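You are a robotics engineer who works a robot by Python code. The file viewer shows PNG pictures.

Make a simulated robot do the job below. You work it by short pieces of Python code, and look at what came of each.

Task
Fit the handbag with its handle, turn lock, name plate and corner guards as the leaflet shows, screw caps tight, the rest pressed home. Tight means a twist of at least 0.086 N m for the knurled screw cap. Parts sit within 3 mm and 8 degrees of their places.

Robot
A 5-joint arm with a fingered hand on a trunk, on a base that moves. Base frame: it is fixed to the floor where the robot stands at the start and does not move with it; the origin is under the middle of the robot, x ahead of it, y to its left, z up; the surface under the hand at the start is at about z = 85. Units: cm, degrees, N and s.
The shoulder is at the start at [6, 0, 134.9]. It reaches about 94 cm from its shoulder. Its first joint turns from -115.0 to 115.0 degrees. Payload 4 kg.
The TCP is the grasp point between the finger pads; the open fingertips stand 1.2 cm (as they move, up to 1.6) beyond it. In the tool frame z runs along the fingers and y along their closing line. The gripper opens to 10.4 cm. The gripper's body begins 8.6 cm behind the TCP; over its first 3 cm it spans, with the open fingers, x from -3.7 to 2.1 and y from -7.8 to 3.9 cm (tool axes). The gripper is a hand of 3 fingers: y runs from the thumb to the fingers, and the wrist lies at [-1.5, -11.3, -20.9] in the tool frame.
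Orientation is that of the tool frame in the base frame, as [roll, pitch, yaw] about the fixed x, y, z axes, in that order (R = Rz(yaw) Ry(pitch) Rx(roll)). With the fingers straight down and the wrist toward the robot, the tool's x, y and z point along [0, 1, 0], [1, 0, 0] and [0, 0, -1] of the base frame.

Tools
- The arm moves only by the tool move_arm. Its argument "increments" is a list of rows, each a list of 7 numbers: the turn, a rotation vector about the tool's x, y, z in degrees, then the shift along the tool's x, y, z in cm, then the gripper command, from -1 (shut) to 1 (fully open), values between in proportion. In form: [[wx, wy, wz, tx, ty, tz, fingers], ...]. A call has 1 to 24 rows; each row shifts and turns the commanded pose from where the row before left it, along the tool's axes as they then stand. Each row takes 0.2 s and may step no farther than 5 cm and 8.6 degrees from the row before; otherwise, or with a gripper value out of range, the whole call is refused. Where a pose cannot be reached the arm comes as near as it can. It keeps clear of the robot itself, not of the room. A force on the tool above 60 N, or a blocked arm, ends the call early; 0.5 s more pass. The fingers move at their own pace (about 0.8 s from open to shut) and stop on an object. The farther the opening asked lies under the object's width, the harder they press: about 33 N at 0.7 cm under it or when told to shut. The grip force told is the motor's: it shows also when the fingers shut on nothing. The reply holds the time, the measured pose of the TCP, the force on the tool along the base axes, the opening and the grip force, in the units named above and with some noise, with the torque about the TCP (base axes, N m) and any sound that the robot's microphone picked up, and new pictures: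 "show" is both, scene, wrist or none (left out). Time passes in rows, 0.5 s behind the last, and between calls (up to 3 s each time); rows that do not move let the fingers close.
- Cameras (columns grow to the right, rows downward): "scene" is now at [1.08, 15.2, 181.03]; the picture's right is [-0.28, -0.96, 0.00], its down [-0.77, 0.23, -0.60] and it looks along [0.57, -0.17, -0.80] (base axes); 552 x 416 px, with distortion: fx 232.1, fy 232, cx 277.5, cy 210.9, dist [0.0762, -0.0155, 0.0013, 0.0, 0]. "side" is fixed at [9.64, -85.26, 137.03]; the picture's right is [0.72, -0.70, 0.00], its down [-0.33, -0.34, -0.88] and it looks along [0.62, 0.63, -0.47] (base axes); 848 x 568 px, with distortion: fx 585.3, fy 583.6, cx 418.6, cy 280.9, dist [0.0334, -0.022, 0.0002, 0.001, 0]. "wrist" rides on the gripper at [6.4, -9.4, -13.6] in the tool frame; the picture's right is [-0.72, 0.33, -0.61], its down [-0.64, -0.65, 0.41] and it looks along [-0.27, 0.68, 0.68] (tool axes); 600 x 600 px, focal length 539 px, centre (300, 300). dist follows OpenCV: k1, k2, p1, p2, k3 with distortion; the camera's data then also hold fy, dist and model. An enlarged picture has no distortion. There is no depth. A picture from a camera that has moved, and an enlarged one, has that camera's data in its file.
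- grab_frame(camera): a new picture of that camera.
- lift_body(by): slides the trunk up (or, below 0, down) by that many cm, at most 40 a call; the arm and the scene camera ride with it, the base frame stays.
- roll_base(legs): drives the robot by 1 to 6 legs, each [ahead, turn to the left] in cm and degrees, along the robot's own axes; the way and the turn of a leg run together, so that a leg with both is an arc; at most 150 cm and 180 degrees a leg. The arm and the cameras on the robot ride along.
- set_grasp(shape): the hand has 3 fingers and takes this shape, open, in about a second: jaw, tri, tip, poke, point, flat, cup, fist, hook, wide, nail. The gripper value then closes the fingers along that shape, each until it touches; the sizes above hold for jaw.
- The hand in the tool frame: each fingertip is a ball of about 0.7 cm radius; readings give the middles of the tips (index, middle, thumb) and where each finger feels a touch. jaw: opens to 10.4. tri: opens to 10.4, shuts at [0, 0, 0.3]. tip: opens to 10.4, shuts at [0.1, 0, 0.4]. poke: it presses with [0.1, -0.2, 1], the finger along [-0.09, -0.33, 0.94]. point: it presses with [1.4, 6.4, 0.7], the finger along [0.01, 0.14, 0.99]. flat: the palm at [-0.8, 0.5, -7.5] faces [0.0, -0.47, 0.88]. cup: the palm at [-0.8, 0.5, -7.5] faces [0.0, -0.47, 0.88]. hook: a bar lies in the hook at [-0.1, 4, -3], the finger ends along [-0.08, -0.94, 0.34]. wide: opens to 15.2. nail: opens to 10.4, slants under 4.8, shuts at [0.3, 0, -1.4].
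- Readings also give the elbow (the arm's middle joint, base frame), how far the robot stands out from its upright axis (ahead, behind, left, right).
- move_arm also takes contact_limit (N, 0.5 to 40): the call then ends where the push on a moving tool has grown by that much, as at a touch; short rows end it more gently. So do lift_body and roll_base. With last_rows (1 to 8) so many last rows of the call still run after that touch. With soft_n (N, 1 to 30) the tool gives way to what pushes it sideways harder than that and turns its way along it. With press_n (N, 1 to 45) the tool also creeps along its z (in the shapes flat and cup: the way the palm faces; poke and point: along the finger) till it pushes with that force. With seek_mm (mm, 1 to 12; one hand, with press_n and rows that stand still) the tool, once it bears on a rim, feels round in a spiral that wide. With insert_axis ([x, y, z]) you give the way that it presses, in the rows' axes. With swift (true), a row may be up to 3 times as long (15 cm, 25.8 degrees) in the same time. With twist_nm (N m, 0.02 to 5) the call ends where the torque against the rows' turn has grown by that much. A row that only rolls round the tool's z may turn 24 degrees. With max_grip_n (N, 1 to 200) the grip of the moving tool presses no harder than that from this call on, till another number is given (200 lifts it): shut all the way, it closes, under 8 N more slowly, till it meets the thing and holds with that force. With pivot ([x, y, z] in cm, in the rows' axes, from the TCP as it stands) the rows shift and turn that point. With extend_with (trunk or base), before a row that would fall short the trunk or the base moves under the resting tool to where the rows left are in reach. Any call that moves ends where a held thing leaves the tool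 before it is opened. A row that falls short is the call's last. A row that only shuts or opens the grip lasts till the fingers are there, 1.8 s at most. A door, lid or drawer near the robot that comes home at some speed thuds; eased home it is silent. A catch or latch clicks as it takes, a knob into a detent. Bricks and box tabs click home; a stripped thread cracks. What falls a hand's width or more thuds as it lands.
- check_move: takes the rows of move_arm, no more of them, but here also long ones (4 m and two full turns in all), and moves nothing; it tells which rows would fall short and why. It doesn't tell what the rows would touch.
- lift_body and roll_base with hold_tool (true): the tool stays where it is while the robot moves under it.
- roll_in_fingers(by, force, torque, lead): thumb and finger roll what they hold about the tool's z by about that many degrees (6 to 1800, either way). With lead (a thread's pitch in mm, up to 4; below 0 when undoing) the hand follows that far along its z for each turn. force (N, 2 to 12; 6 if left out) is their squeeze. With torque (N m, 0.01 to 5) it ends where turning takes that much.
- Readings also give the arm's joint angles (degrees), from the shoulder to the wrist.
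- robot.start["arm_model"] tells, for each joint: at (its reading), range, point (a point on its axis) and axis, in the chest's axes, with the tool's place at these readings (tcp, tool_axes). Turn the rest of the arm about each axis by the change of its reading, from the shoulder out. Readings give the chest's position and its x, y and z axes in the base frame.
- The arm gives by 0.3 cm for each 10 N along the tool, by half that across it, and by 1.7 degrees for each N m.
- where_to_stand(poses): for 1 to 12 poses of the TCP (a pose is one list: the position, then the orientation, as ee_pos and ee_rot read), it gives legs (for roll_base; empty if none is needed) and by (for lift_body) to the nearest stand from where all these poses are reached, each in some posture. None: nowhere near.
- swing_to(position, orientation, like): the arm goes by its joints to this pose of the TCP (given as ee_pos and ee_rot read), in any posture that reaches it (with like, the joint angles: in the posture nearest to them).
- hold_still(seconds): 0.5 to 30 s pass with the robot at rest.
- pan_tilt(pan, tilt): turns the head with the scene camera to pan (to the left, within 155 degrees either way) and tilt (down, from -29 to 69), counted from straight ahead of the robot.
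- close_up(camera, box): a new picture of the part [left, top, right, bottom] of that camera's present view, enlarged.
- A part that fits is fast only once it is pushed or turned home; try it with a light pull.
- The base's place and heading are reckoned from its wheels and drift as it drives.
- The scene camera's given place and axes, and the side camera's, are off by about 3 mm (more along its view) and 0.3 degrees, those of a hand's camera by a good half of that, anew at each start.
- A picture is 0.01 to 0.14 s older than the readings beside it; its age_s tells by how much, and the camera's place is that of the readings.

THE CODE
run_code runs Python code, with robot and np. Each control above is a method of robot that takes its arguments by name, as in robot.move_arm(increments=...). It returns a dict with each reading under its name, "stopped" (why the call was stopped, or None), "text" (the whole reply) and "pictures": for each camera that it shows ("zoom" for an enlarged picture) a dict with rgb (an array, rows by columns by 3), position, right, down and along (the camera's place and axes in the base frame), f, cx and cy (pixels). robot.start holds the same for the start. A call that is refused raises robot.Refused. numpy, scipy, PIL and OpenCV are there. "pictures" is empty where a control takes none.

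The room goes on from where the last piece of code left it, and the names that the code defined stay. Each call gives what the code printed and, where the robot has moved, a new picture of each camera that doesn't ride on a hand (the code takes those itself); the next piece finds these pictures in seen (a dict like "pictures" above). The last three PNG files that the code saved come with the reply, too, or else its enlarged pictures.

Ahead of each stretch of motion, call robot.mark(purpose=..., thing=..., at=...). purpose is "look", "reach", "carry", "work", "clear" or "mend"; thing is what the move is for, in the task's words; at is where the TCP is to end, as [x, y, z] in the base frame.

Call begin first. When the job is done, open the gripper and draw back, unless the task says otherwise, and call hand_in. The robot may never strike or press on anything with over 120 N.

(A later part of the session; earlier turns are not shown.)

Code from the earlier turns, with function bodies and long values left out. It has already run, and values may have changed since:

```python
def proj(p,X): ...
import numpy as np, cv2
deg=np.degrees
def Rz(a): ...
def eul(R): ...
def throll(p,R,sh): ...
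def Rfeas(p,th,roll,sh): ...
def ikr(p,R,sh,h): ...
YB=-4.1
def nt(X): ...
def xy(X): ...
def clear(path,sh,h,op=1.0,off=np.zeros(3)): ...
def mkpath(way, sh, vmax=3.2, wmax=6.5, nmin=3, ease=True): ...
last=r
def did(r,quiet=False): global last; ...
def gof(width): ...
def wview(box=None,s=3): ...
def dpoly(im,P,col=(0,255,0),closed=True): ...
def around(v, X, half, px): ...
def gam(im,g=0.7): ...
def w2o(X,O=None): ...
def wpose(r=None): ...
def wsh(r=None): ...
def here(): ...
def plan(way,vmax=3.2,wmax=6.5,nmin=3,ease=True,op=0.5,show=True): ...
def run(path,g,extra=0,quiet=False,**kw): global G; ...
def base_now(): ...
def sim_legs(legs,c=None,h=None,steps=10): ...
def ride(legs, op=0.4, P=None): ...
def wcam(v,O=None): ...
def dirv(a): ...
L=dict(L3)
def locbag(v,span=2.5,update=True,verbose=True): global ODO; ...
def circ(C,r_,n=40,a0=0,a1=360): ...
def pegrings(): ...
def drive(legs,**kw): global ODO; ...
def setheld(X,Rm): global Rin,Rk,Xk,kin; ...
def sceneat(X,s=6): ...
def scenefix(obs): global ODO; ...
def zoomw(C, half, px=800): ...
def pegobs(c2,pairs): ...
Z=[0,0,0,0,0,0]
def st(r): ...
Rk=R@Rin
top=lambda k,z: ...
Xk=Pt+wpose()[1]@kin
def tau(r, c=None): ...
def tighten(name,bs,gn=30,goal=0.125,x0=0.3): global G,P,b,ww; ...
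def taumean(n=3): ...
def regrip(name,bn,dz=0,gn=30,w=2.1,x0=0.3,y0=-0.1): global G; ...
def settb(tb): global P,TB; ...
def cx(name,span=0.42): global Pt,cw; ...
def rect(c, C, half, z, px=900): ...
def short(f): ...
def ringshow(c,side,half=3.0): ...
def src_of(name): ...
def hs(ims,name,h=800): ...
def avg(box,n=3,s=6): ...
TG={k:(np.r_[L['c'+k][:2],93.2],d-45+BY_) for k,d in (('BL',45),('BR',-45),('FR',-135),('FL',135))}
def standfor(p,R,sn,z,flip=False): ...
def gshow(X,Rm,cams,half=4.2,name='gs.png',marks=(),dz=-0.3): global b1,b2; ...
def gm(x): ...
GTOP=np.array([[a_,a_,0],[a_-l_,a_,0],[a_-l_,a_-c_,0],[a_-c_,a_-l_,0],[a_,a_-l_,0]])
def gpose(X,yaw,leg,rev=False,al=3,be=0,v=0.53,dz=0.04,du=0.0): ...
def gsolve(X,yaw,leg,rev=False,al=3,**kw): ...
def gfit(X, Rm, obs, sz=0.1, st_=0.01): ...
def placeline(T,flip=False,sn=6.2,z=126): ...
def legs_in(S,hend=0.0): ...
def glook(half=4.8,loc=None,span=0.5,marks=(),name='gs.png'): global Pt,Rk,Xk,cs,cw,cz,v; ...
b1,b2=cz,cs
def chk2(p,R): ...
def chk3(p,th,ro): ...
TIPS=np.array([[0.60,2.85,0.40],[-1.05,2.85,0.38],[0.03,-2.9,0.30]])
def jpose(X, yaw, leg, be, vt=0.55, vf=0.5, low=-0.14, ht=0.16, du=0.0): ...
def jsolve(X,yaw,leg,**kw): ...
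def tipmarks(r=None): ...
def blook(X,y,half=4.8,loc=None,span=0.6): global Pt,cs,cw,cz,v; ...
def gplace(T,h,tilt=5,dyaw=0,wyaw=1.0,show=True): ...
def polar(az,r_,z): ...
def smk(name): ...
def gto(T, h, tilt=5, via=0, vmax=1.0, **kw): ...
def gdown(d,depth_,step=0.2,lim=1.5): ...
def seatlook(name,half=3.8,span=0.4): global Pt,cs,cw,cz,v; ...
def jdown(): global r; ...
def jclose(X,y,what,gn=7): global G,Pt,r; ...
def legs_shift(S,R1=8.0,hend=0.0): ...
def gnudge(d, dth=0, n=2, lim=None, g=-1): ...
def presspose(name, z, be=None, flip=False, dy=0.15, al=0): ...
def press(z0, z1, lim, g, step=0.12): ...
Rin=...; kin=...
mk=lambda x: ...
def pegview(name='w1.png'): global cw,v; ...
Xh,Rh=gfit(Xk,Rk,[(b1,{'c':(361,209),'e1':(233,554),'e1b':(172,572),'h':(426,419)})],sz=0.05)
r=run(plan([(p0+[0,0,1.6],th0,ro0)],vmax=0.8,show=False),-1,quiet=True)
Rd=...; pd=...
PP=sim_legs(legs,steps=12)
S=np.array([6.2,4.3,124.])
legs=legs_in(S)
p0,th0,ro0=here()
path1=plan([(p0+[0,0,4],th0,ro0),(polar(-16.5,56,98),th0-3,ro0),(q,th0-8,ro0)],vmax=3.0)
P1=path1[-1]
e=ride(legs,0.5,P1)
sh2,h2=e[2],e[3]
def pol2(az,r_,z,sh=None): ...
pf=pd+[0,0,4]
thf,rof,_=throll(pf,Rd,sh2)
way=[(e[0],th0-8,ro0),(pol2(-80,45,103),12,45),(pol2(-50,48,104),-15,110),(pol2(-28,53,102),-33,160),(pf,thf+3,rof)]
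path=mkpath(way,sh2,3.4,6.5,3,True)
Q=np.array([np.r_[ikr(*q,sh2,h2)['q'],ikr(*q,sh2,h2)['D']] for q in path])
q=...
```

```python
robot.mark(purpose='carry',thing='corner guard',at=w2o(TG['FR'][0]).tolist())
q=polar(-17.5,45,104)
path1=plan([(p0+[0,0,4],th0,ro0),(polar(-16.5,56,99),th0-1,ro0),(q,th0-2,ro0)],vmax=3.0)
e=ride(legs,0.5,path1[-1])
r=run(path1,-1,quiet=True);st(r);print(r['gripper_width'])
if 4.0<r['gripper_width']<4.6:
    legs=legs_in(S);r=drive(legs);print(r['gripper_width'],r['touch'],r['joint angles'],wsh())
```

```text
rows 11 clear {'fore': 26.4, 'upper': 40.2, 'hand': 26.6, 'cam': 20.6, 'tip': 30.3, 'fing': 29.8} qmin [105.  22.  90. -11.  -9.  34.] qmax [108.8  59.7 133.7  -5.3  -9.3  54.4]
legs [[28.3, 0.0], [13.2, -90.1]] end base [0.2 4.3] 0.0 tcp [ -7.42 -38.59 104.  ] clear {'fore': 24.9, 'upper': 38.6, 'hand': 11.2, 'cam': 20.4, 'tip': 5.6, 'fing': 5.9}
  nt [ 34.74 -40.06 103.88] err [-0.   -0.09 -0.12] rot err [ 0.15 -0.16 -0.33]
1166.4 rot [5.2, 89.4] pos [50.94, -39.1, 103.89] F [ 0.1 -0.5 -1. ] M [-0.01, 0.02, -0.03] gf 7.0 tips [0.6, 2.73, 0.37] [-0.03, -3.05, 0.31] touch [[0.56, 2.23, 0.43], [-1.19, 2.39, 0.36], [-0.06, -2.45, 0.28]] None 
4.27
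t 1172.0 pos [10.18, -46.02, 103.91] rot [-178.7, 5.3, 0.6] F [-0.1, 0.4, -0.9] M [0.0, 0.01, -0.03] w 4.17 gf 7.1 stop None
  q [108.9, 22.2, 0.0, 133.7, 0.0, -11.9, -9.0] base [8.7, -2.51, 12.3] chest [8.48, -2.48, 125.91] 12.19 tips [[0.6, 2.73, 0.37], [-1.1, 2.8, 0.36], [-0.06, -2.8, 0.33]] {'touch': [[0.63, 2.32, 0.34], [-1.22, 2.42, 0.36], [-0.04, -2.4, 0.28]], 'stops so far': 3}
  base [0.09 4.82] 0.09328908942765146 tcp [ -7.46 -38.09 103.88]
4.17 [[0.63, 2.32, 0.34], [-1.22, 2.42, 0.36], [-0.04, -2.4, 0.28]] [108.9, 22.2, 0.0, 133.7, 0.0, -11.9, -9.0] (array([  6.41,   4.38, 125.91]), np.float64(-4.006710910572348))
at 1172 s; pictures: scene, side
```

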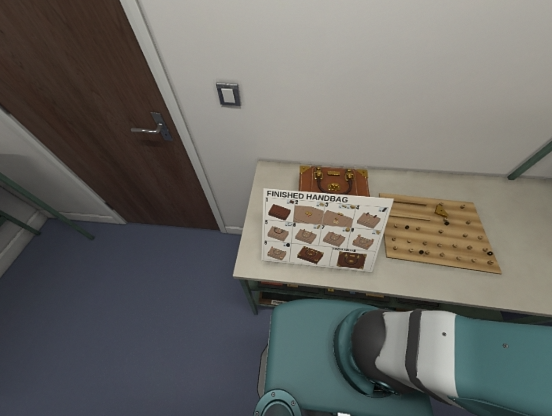

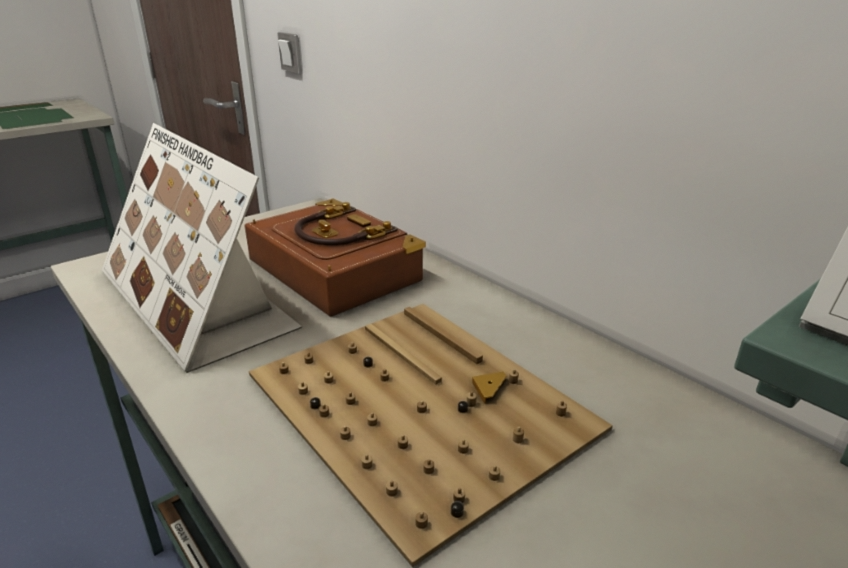

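```python
for n in ['pegview','scenefix','pegobs','scam','avg','sidezoom','zoomw','odofix','pegrings','smk']:
    print(src_of(n))
v=wview();cw=wcam(v);Pt,R=wpose();Xk=Pt+R@kin;Rk=R@Rin;cz=zoomw(Xk,5.1);gshow(Xk,Rk,[cz],4.8)
```

```text
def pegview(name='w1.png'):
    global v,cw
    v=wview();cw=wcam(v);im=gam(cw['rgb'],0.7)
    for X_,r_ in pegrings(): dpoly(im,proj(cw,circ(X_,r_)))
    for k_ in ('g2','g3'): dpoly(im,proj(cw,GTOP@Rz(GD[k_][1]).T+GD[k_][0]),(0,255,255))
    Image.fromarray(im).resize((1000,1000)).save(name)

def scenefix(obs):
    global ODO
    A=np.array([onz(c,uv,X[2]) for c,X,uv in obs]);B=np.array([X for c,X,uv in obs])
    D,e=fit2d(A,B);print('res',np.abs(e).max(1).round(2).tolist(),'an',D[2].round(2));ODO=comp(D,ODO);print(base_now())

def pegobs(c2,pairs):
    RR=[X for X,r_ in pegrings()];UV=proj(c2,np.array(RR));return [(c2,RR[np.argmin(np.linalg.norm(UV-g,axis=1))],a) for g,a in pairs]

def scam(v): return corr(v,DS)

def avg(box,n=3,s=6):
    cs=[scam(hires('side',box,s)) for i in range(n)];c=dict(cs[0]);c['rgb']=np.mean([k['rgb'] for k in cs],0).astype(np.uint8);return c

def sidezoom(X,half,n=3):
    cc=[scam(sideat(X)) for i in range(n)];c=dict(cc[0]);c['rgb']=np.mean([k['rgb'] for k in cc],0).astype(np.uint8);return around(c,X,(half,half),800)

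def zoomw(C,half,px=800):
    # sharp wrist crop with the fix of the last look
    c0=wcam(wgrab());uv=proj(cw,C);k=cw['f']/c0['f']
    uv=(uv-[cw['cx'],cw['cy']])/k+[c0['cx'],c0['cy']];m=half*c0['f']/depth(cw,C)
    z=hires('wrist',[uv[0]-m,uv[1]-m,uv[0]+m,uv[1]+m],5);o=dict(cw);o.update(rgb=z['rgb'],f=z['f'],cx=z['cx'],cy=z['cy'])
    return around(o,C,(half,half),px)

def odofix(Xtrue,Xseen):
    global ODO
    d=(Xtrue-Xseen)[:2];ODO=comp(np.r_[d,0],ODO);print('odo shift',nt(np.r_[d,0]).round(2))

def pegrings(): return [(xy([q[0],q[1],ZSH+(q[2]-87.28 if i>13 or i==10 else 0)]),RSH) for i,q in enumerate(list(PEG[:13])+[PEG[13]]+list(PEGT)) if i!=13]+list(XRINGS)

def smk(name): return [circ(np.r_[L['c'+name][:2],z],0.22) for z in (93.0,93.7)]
at 1172 s; pictures: gs.png
```

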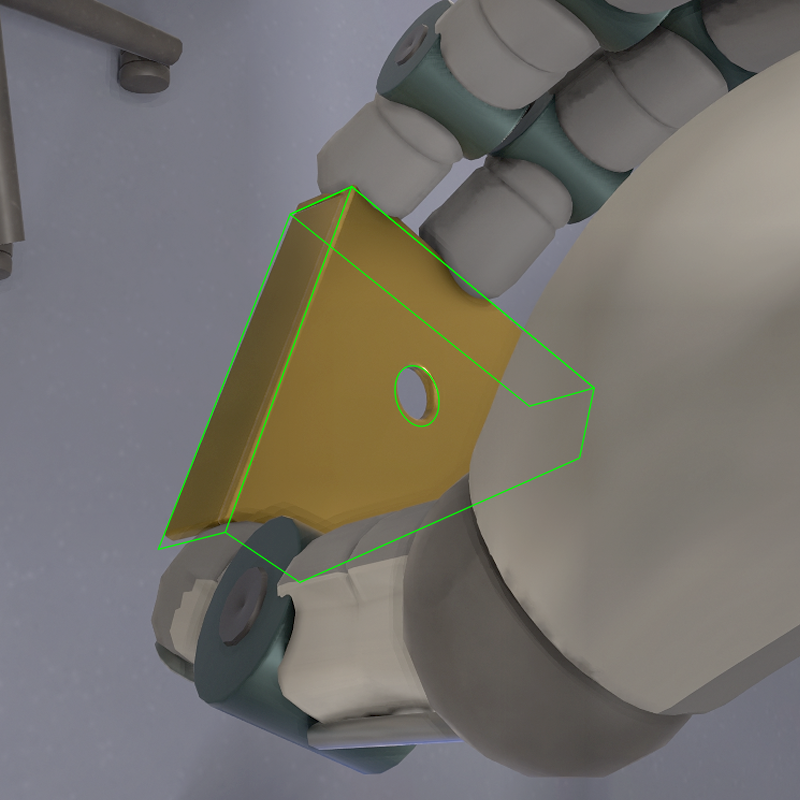

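```python
import types
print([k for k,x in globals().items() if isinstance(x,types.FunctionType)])
for n in ['hires','around','onz','corr','campose','fit2d']: print(src_of(n))
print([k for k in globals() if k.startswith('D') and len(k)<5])
```

```text
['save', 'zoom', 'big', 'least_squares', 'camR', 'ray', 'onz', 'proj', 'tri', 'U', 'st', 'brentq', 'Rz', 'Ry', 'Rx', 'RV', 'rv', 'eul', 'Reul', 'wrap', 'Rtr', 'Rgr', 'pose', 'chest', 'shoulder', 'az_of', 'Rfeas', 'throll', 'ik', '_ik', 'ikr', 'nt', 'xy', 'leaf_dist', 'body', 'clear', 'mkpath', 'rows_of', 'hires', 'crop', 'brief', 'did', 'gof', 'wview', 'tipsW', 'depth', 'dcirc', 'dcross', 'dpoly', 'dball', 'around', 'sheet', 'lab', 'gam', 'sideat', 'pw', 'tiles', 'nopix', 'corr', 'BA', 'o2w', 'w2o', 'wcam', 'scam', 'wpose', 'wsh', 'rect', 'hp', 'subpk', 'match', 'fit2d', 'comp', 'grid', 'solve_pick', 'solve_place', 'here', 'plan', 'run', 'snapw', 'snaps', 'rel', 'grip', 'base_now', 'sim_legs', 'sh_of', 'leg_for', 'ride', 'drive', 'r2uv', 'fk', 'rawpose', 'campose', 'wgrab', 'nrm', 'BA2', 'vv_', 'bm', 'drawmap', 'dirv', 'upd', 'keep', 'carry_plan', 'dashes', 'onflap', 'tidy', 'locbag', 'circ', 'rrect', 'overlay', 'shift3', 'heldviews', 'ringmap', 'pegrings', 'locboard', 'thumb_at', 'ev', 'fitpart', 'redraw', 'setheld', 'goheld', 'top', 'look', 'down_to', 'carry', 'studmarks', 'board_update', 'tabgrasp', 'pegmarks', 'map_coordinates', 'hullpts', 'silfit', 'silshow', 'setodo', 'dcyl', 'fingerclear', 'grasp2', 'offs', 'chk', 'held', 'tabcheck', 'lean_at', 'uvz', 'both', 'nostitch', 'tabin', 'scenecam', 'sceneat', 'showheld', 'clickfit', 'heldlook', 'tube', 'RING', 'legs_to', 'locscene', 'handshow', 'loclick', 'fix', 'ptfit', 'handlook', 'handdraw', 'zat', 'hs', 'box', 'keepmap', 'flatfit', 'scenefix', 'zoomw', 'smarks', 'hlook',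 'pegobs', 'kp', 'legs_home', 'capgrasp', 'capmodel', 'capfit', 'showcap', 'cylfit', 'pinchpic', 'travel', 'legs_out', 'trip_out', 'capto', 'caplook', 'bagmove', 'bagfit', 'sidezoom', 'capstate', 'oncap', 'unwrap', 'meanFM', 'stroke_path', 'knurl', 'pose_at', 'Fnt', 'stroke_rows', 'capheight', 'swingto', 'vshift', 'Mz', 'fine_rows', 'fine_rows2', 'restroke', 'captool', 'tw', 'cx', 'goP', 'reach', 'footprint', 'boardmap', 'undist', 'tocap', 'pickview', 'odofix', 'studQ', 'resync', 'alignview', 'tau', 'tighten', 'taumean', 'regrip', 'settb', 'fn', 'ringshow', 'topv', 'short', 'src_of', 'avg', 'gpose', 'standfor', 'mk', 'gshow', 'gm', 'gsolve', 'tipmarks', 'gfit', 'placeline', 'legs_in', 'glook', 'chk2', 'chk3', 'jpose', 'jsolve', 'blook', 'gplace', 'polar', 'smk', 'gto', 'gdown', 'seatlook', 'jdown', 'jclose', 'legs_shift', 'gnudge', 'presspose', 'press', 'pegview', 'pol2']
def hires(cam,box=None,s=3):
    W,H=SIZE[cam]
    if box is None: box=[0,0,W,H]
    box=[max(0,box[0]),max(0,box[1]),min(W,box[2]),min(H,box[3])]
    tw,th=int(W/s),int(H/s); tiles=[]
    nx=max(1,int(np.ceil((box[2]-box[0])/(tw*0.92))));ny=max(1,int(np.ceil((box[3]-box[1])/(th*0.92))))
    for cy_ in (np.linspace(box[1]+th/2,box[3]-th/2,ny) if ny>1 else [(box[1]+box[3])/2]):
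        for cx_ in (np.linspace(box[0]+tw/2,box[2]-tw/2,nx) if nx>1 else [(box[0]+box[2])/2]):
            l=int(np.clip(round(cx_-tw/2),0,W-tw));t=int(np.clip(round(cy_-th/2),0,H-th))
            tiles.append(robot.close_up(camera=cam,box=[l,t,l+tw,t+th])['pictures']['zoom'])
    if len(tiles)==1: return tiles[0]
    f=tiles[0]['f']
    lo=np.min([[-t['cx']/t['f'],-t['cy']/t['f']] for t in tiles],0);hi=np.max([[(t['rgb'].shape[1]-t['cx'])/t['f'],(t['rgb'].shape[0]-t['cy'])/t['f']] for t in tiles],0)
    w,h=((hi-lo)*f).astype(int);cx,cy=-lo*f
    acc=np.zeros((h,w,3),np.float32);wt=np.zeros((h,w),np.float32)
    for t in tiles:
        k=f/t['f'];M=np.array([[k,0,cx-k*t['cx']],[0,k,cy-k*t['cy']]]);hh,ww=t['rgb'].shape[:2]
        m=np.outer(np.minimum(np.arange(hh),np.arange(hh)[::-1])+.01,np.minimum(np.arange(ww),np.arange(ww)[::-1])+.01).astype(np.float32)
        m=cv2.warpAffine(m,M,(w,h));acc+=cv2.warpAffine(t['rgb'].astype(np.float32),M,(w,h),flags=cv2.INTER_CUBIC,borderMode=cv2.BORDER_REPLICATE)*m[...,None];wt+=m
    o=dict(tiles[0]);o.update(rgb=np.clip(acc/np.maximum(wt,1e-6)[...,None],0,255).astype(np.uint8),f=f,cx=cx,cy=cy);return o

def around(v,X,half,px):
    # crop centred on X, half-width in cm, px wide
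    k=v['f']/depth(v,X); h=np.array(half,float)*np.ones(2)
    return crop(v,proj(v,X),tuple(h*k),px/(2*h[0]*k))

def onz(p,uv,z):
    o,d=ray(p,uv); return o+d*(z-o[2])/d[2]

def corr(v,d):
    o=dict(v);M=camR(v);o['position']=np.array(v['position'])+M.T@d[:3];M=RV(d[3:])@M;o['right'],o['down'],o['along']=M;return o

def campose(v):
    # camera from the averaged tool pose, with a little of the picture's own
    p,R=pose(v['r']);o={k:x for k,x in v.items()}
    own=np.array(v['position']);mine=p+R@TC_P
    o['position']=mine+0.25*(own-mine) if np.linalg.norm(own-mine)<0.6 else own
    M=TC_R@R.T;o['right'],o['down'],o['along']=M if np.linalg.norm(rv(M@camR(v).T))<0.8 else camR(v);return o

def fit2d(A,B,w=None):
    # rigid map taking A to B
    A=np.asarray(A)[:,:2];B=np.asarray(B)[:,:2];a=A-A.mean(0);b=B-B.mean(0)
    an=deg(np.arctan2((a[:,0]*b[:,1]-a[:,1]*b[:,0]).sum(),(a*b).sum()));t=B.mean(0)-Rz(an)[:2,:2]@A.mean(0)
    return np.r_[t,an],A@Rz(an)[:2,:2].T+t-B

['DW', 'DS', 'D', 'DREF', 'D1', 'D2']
at 1172 s; pictures: none, as the robot has not moved
```

```python
for n in ['scenecam','sceneat','locscene']: print(src_of(n))
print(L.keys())
c1=sceneat(xy([76,5,93.2]),(17,8),1500) if False else None
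```

```text
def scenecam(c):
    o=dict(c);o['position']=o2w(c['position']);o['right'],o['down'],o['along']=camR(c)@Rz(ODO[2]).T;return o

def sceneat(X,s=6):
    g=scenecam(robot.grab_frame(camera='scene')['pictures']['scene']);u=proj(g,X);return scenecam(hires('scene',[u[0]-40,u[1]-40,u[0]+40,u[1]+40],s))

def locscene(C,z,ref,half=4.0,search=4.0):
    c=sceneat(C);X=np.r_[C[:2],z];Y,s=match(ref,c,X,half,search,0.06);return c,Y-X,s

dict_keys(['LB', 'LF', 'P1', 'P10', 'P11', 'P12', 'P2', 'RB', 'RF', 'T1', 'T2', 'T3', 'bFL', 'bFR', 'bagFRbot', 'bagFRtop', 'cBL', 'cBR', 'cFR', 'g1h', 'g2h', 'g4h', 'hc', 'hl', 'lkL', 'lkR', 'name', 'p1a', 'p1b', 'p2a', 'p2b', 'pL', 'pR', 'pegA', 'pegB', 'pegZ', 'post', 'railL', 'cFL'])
at 1172 s; pictures: none, as the robot has not moved
```

```python
cA=around(sceneat(L['cBL']),L['cBL'],(6,6),600);cB=around(sceneat(L['cBR']),L['cBR'],(6,6),600)
Xp=xy([52,-42,86.7]);cC=around(sceneat(Xp),Xp,(11,11),600)
ims=[]
for c in (cA,cB,cC):
    im=gam(c['rgb'],0.7)
    for k in ('BL','BR'):
        for m in smk(k): dpoly(im,proj(c,m))
        dpoly(im,proj(c,GTOP@Rz(TG[k][1]).T+TG[k][0]),(0,255,255))
    for X_,r_ in pegrings(): dpoly(im,proj(c,circ(X_,r_)))
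    ims.append(im)
hs(ims,'w1.png',600)
```

```text
at 1172 s; pictures: w1.png
```

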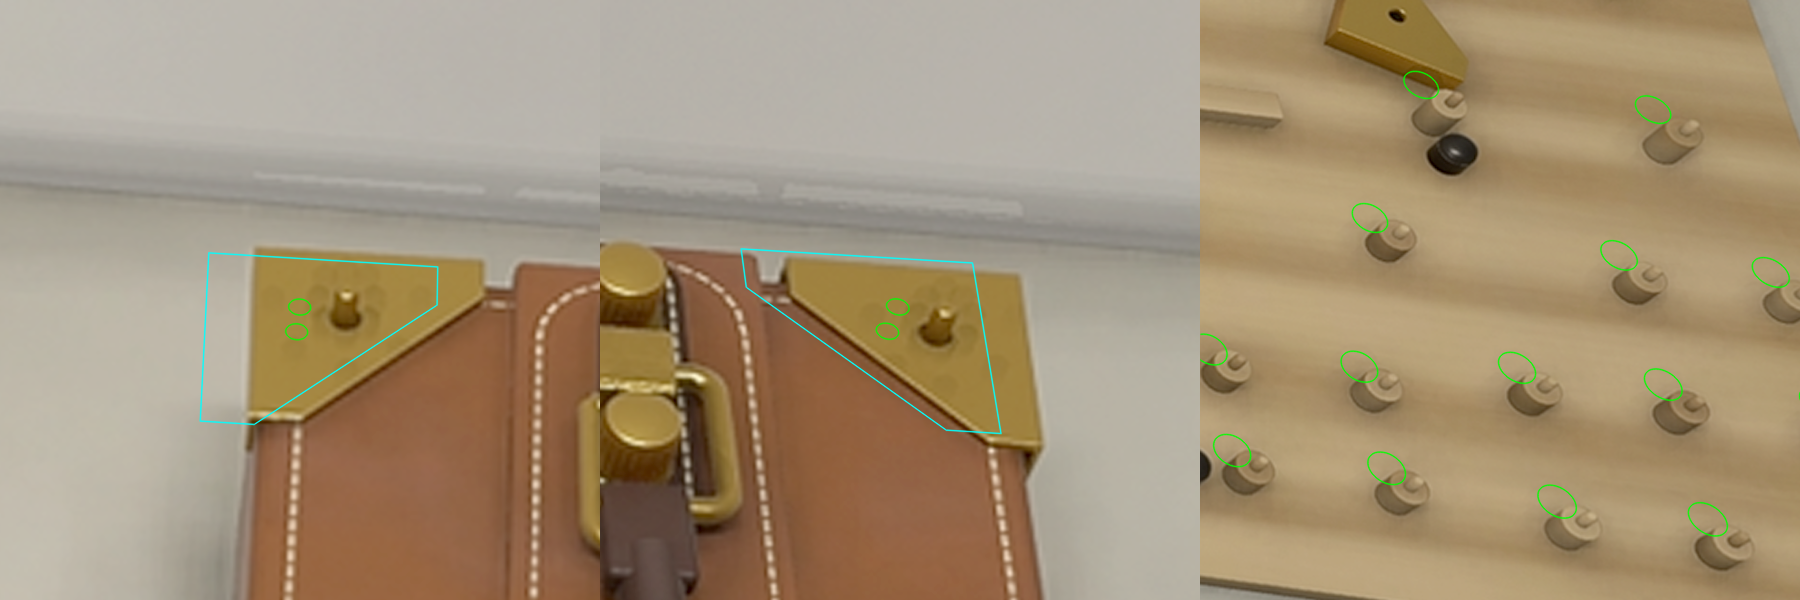

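```python
f=lambda a:(a[0]-1200,a[1])
obs=[(cA,TG['BL'][0],(346,315)),(cB,TG['BR'][0],(336,331))]*2+pegobs(cC,[(f(a),f(b_)) for a,b_ in [((1421,85),(1446,104)),((1653,110),(1681,134)),((1369,218),(1395,236)),((1359,367),(1380,386)),((1663,385),(1686,408)),((1386,468),(1405,489))]])
scenefix(obs);print(nt(wsh()[0]),wsh()[1]-YB)
p,th,ro=gplace(TG['FR'],3.2,3,wyaw=3)
p1,th1,ro1=gplace(TG['FR'],0.1,3,wyaw=3);print(ikr(p1,Rfeas(p1,th1,ro1,wsh()[0]),*wsh())['q'])
```

```text
res [0.04, 0.11, 0.04, 0.11, 0.02, 0.09, 0.14, 0.07, 0.04, 0.07] an 1.07
(array([0.02, 4.38]), np.float64(1.1645864806762685))
[  6.02   4.5  125.91] 1.1645864806762685
left over [ 0.1 -0.  -0. ] th -35.1 roll 169.9 D 67.6 guard euler [  0.2   3.  360. ]
left over [ 0.1 -0.  -0. ] th -35.1 roll 169.9 D 68.1 guard euler [  0.2   3.  360. ]
[ 14.61  79.6   37.92  97.64 169.91]
at 1172 s; pictures: none, as the robot has not moved
```

```python
sh2,h2=wsh();p0,th0,ro0=here()
p,th,ro=gplace(TG['FR'],2.6,3,wyaw=3)
way=[(pol2(-80,46,104),12,45),(pol2(-52,49,104),-13,108),(pol2(-29,53.5,102),-30,158),(p+xy([0,-0.8,1.6]),th,ro-1),(p,th,ro)]
path=plan(way,vmax=3.4)
print(nt(p+TIPS@path[-1][1].T))
r=run(path,-1,quiet=True);st(r);print(r['gripper_width'],r['joint angles'])
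glook(4.8,locbag,1.0,smk('FR'))
```

```text
left over [ 0.1 -0.  -0. ] th -35.1 roll 169.9 D 67.7 guard euler [  0.2   3.  360. ]
rows 38 clear {'fore': 8.0, 'upper': 15.2, 'hand': 7.6, 'cam': 19.0, 'tip': 10.1, 'fing': 7.2} qmin [ 15.  22.  40. -10.  -7.  34.] qmax [107.9  76.2 133.1 100.2 169.9  67.7]
[[58.1  -9.81 95.51]
 [58.25 -8.17 95.7 ]
 [63.87 -9.79 95.9 ]]
  nt [60.71 -9.3  96.04] err [-0.26  0.22 -0.04] rot err [-0.07  0.   -0.01]
1180.8 rot [5.7, -84.2] pos [70.59, -4.26, 96.03] F [-0.1 -0.6 -0.8] M [-0.01, 0.02, 0.01] gf 6.8 tips [0.6, 2.73, 0.37] [-0.01, -3.04, 0.24] touch [[0.59, 2.33, 0.41], [-1.18, 2.38, 0.34], [-0.01, -2.41, 0.32]] None 
4.12 [14.5, 75.7, 0.0, 42.1, 0.0, 97.3, 170.0]
locbag n 58 of 67 rms 0.009 shift [ 0.11 -0.19  0.03] rot [ 0.01  0.   -0.23]
guard at [60.5  -8.38 95.78] [  0.3   3.  180.1]
at 1181 s; pictures: scene, side, gs.png
```

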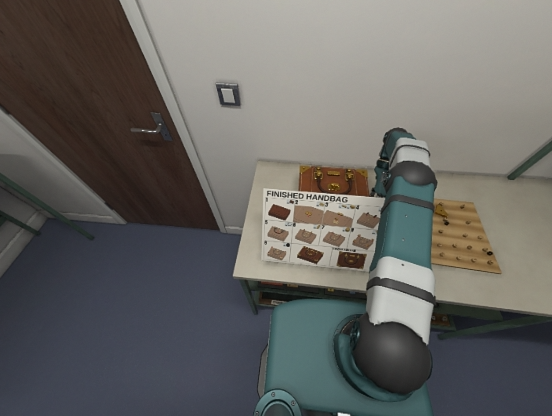

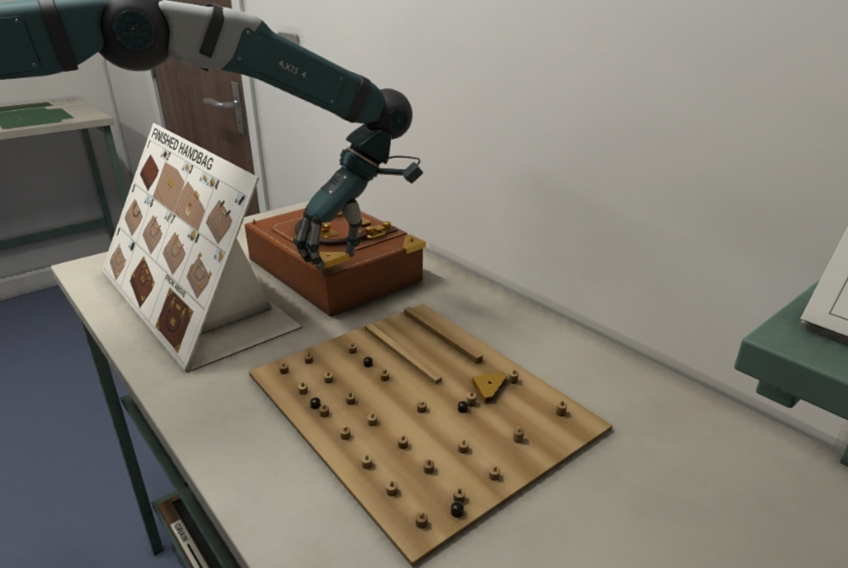

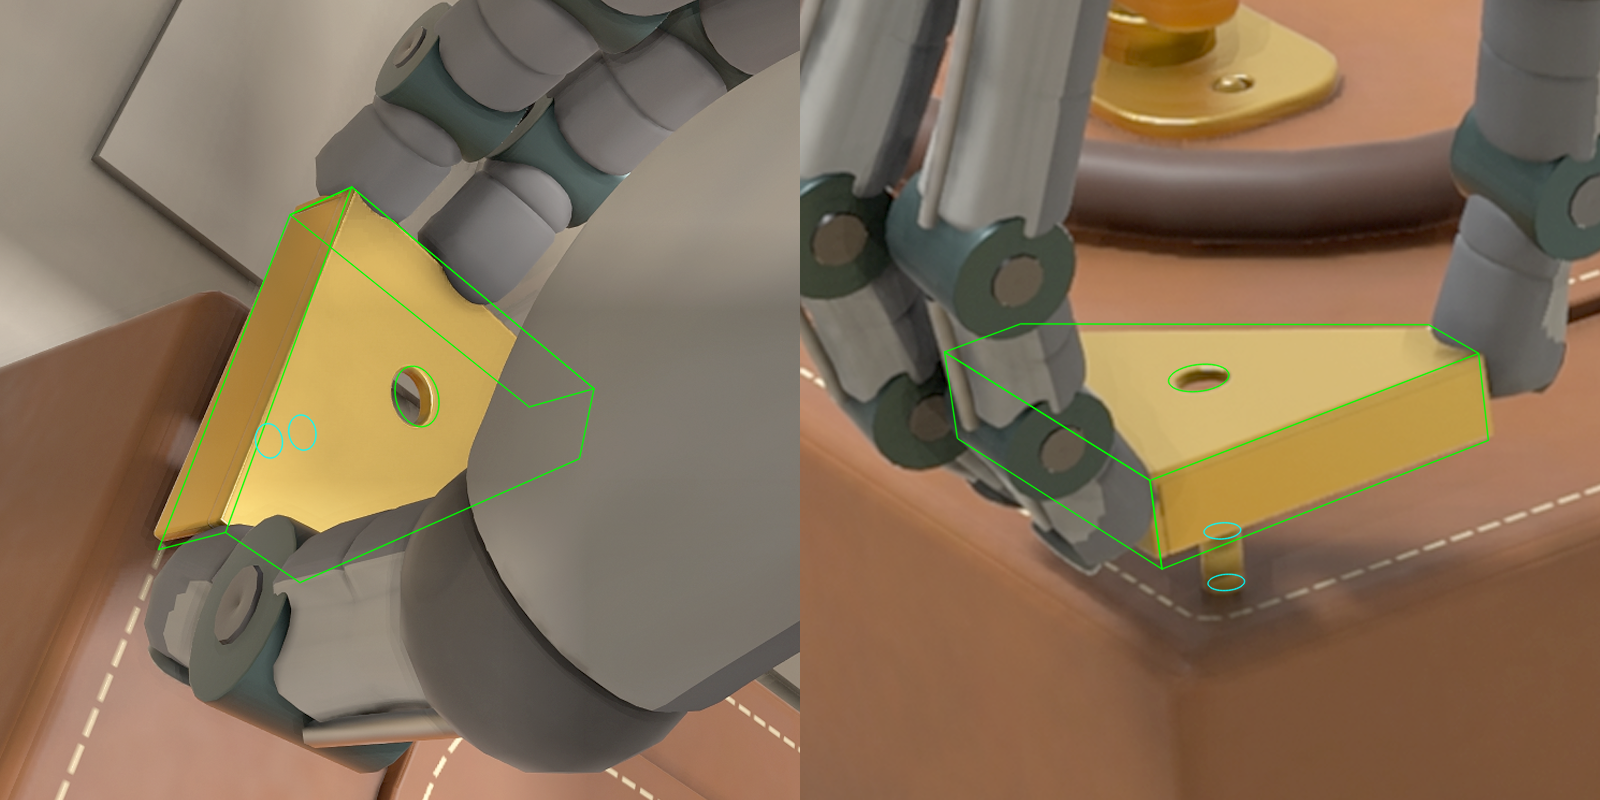

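```python
Xh,Rh=gfit(Xk,Rk,[(b1,{'c':(352,190),'e1':(222,521),'e1b':(155,536),'h':(412,397)}),(b2,{'c':(356,477),'cb':(364,565),'e1':(680,353),'e1b':(688,437),'h':(402,379),'k1':(630,328)})],sz=0.3,st_=4)
setheld(Xh,Rh);print(kin,eul(Rh)-[0,0,YB],nt(TG['FR'][0]))
r=gto(TG['FR'],1.2,3,contact_limit=2)
glook(4.8,locbag,0.4,smk('FR'))
```

```text
gfit [ 0.02 -0.09  0.01  0.04 -0.03  0.05  0.01 -0.04 -0.09  0.   -0.02  0.02  0.01 -0.02  0.05  0.03 -0.01  0.01  0.03 -0.03] moved [ 0.01 -0.05 -0.01] rot [-2.07 -0.07 -0.98] -> [60.51 -8.44 95.77]
[-0.98  0.43  0.38] [  2.36   3.09 179.18] [60.65 -8.42 93.2 ]
left over [-1.1  0.3  0.1] th -35.7 roll 168.4 D 67.9 guard euler [  1.3   2.7 360.2]
  nt [61.16 -9.56 94.66] err [ 0.17 -0.1  -0.01] rot err [-0.04 -0.16 -0.06]
1181.9 rot [6.7, -82.9] pos [71.01, -4.27, 94.65] F [ 0.5 -0.3 -0.4] M [0.02, 0.01, 0.04] gf 7.4 tips [0.6, 2.73, 0.37] [-0.01, -3.04, 0.24] touch [[0.64, 2.33, 0.4], [-1.27, 2.41, 0.38], [-0.03, -2.44, 0.33]] None 
4.12
locbag n 52 of 57 rms 0.008 shift [-0.02  0.06  0.07] rot [ 0.04  0.01 -0.01]
guard at [60.8  -8.45 94.45] [  1.4   2.9 180.4]
at 1182 s; pictures: scene, side, gs.png
```

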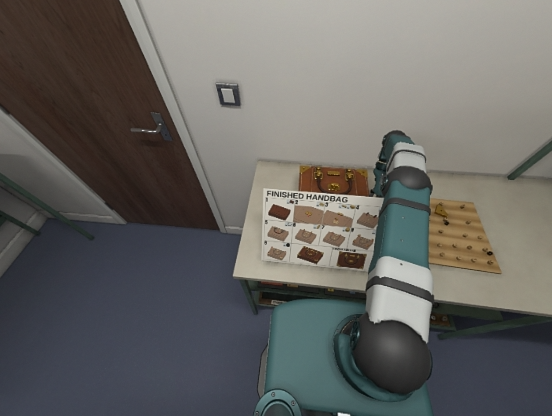

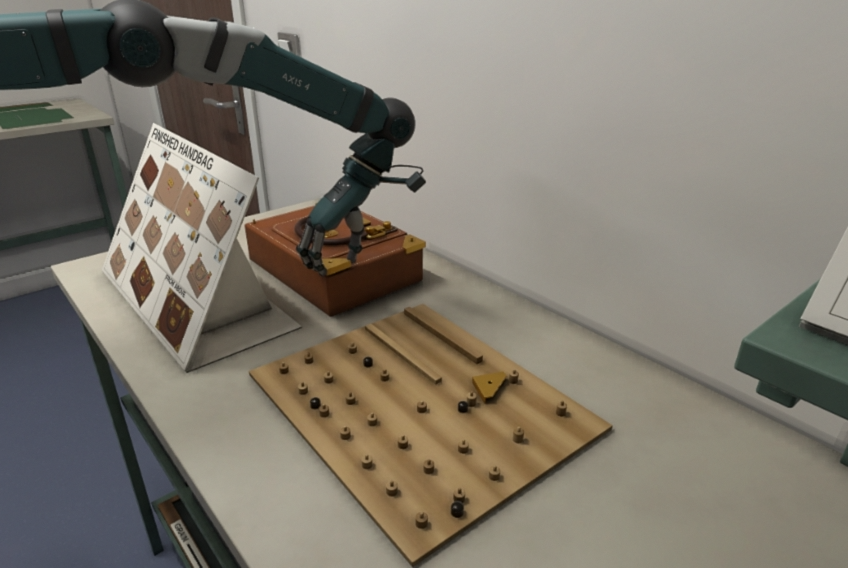

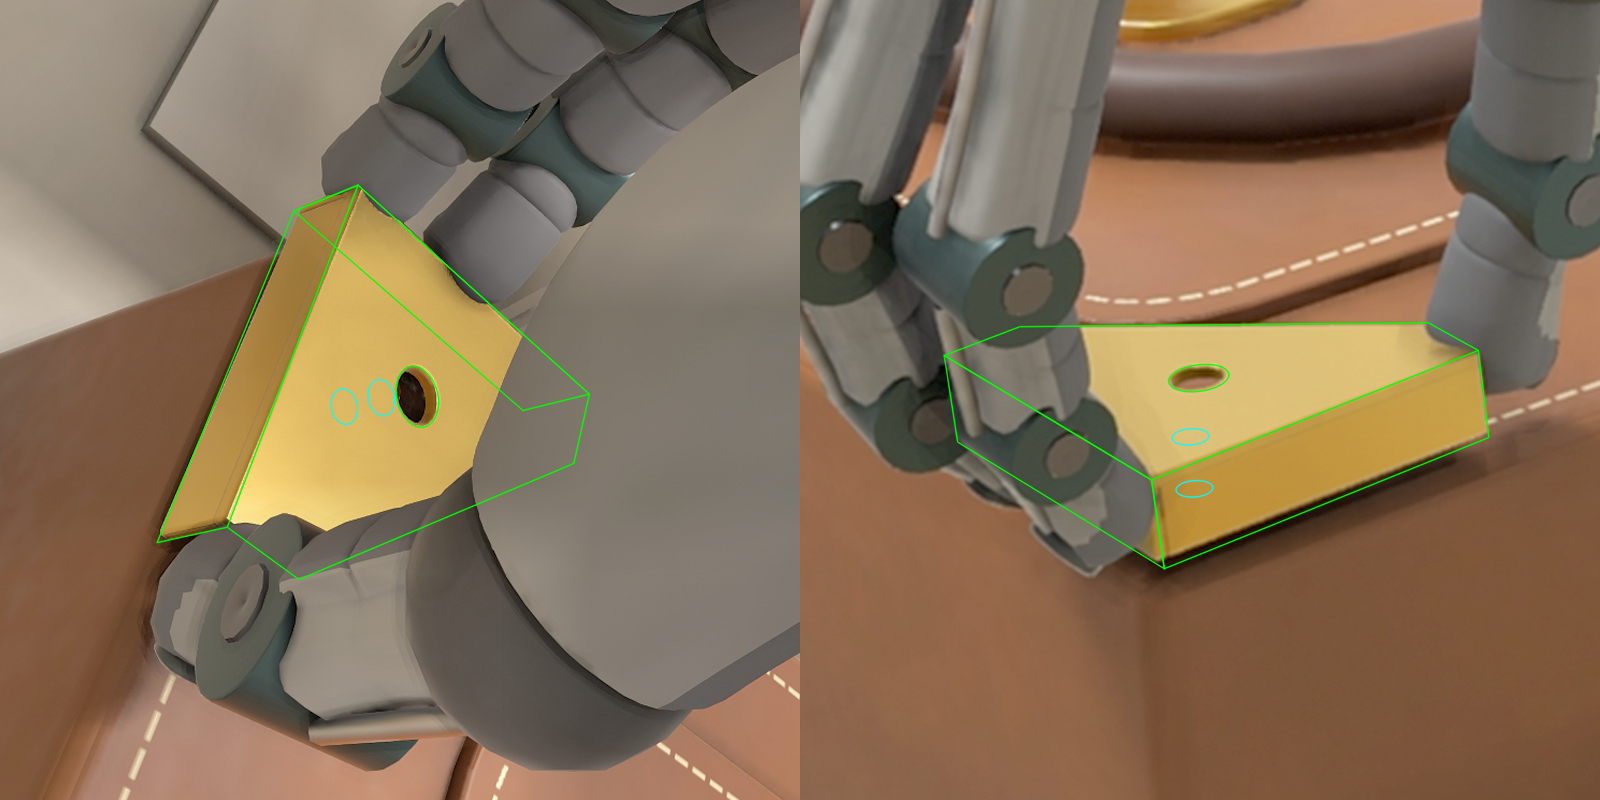

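```python
r=gdown(xy([-0.24,-0.02,0]),1.05,step=0.17)
glook(4.8,locbag,0.3,smk('FR'))
```

```text
STOPPED stopped in row 7: the force on the tool changed by as much as was asked; the commanded pose now lies on the row's line, as far along as the tool got
  nt [60.93 -9.46 94.07] err [0.04 0.06 0.45] rot err [0.02 0.06 0.07]
1183.8 rot [6.7, -82.9] pos [70.82, -4.27, 94.08] F [ 0.3 -0.5  1.1] M [0.01, -0.02, -0.01] gf 7.3 tips [0.6, 2.73, 0.37] [-0.01, -3.04, 0.24] touch [[0.66, 2.32, 0.44], [-1.13, 2.35, 0.35], [0.01, -2.53, 0.36]] stopped in row 7: the force on the tool changed by as much as was asked; the commanded pose now lies on the row's line, as far along as the tool got 
4.12
locbag n 50 of 58 rms 0.008 shift [-0.02 -0.05  0.06] rot [ 0.04  0.   -0.03]
guard at [60.57 -8.46 93.86] [  1.3   2.8 180.3]
at 1184 s; pictures: scene, side, gs.png
```

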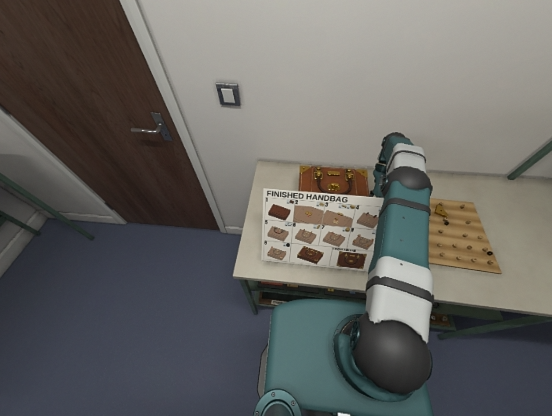

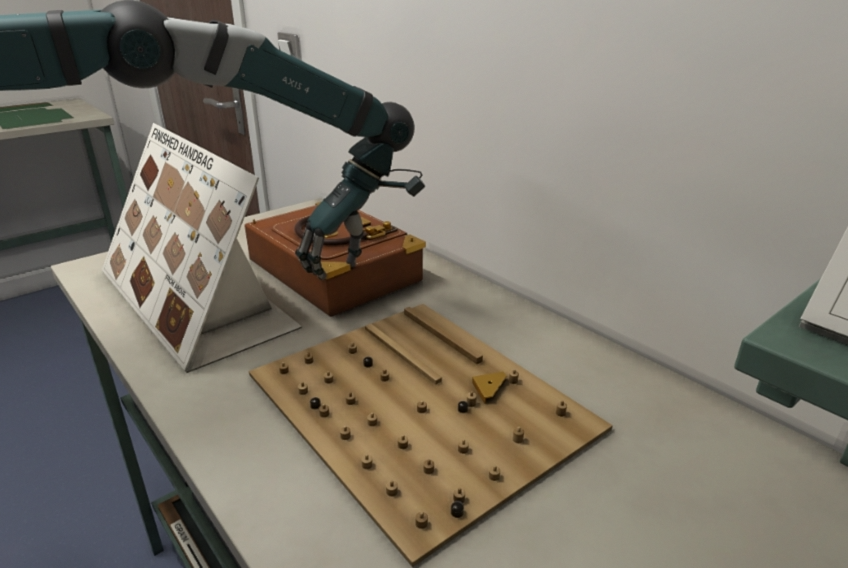

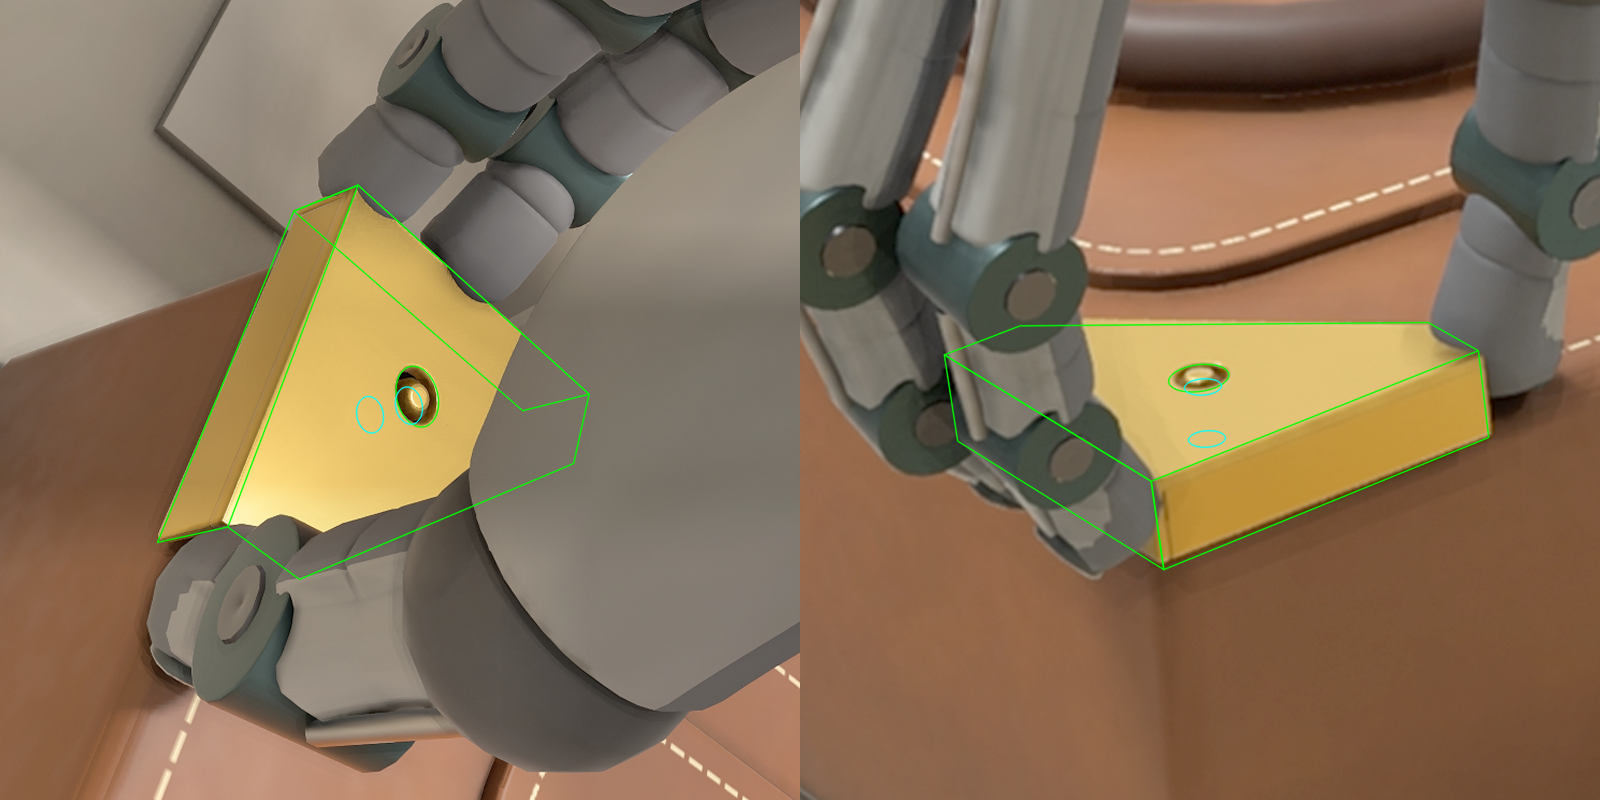

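```python
robot.mark(purpose='clear',thing='corner guard',at=w2o(wpose()[0]+[0,0,3]).tolist())
r=did(robot.move_arm(increments=[Z+[gof(4.8)],Z+[gof(5.5)]]),True);G=gof(5.5);st(r);print(r['gripper_width'])
seatlook('FR',span=0.2)
```

```text
1185.3 rot [6.7, -82.9] pos [70.83, -4.27, 94.06] F [-0.3 -0.   0.1] M [0.0, 0.04, 0.0] gf 0.0 tips [0.58, 3.46, 0.4] [0.03, -3.63, 0.27] touch None None 
5.51
locbag n 46 of 53 rms 0.007 shift [-0.03 -0.    0.06] rot [ 0.04  0.   -0.02]
at 1185 s; pictures: scene, side, gs.png
```

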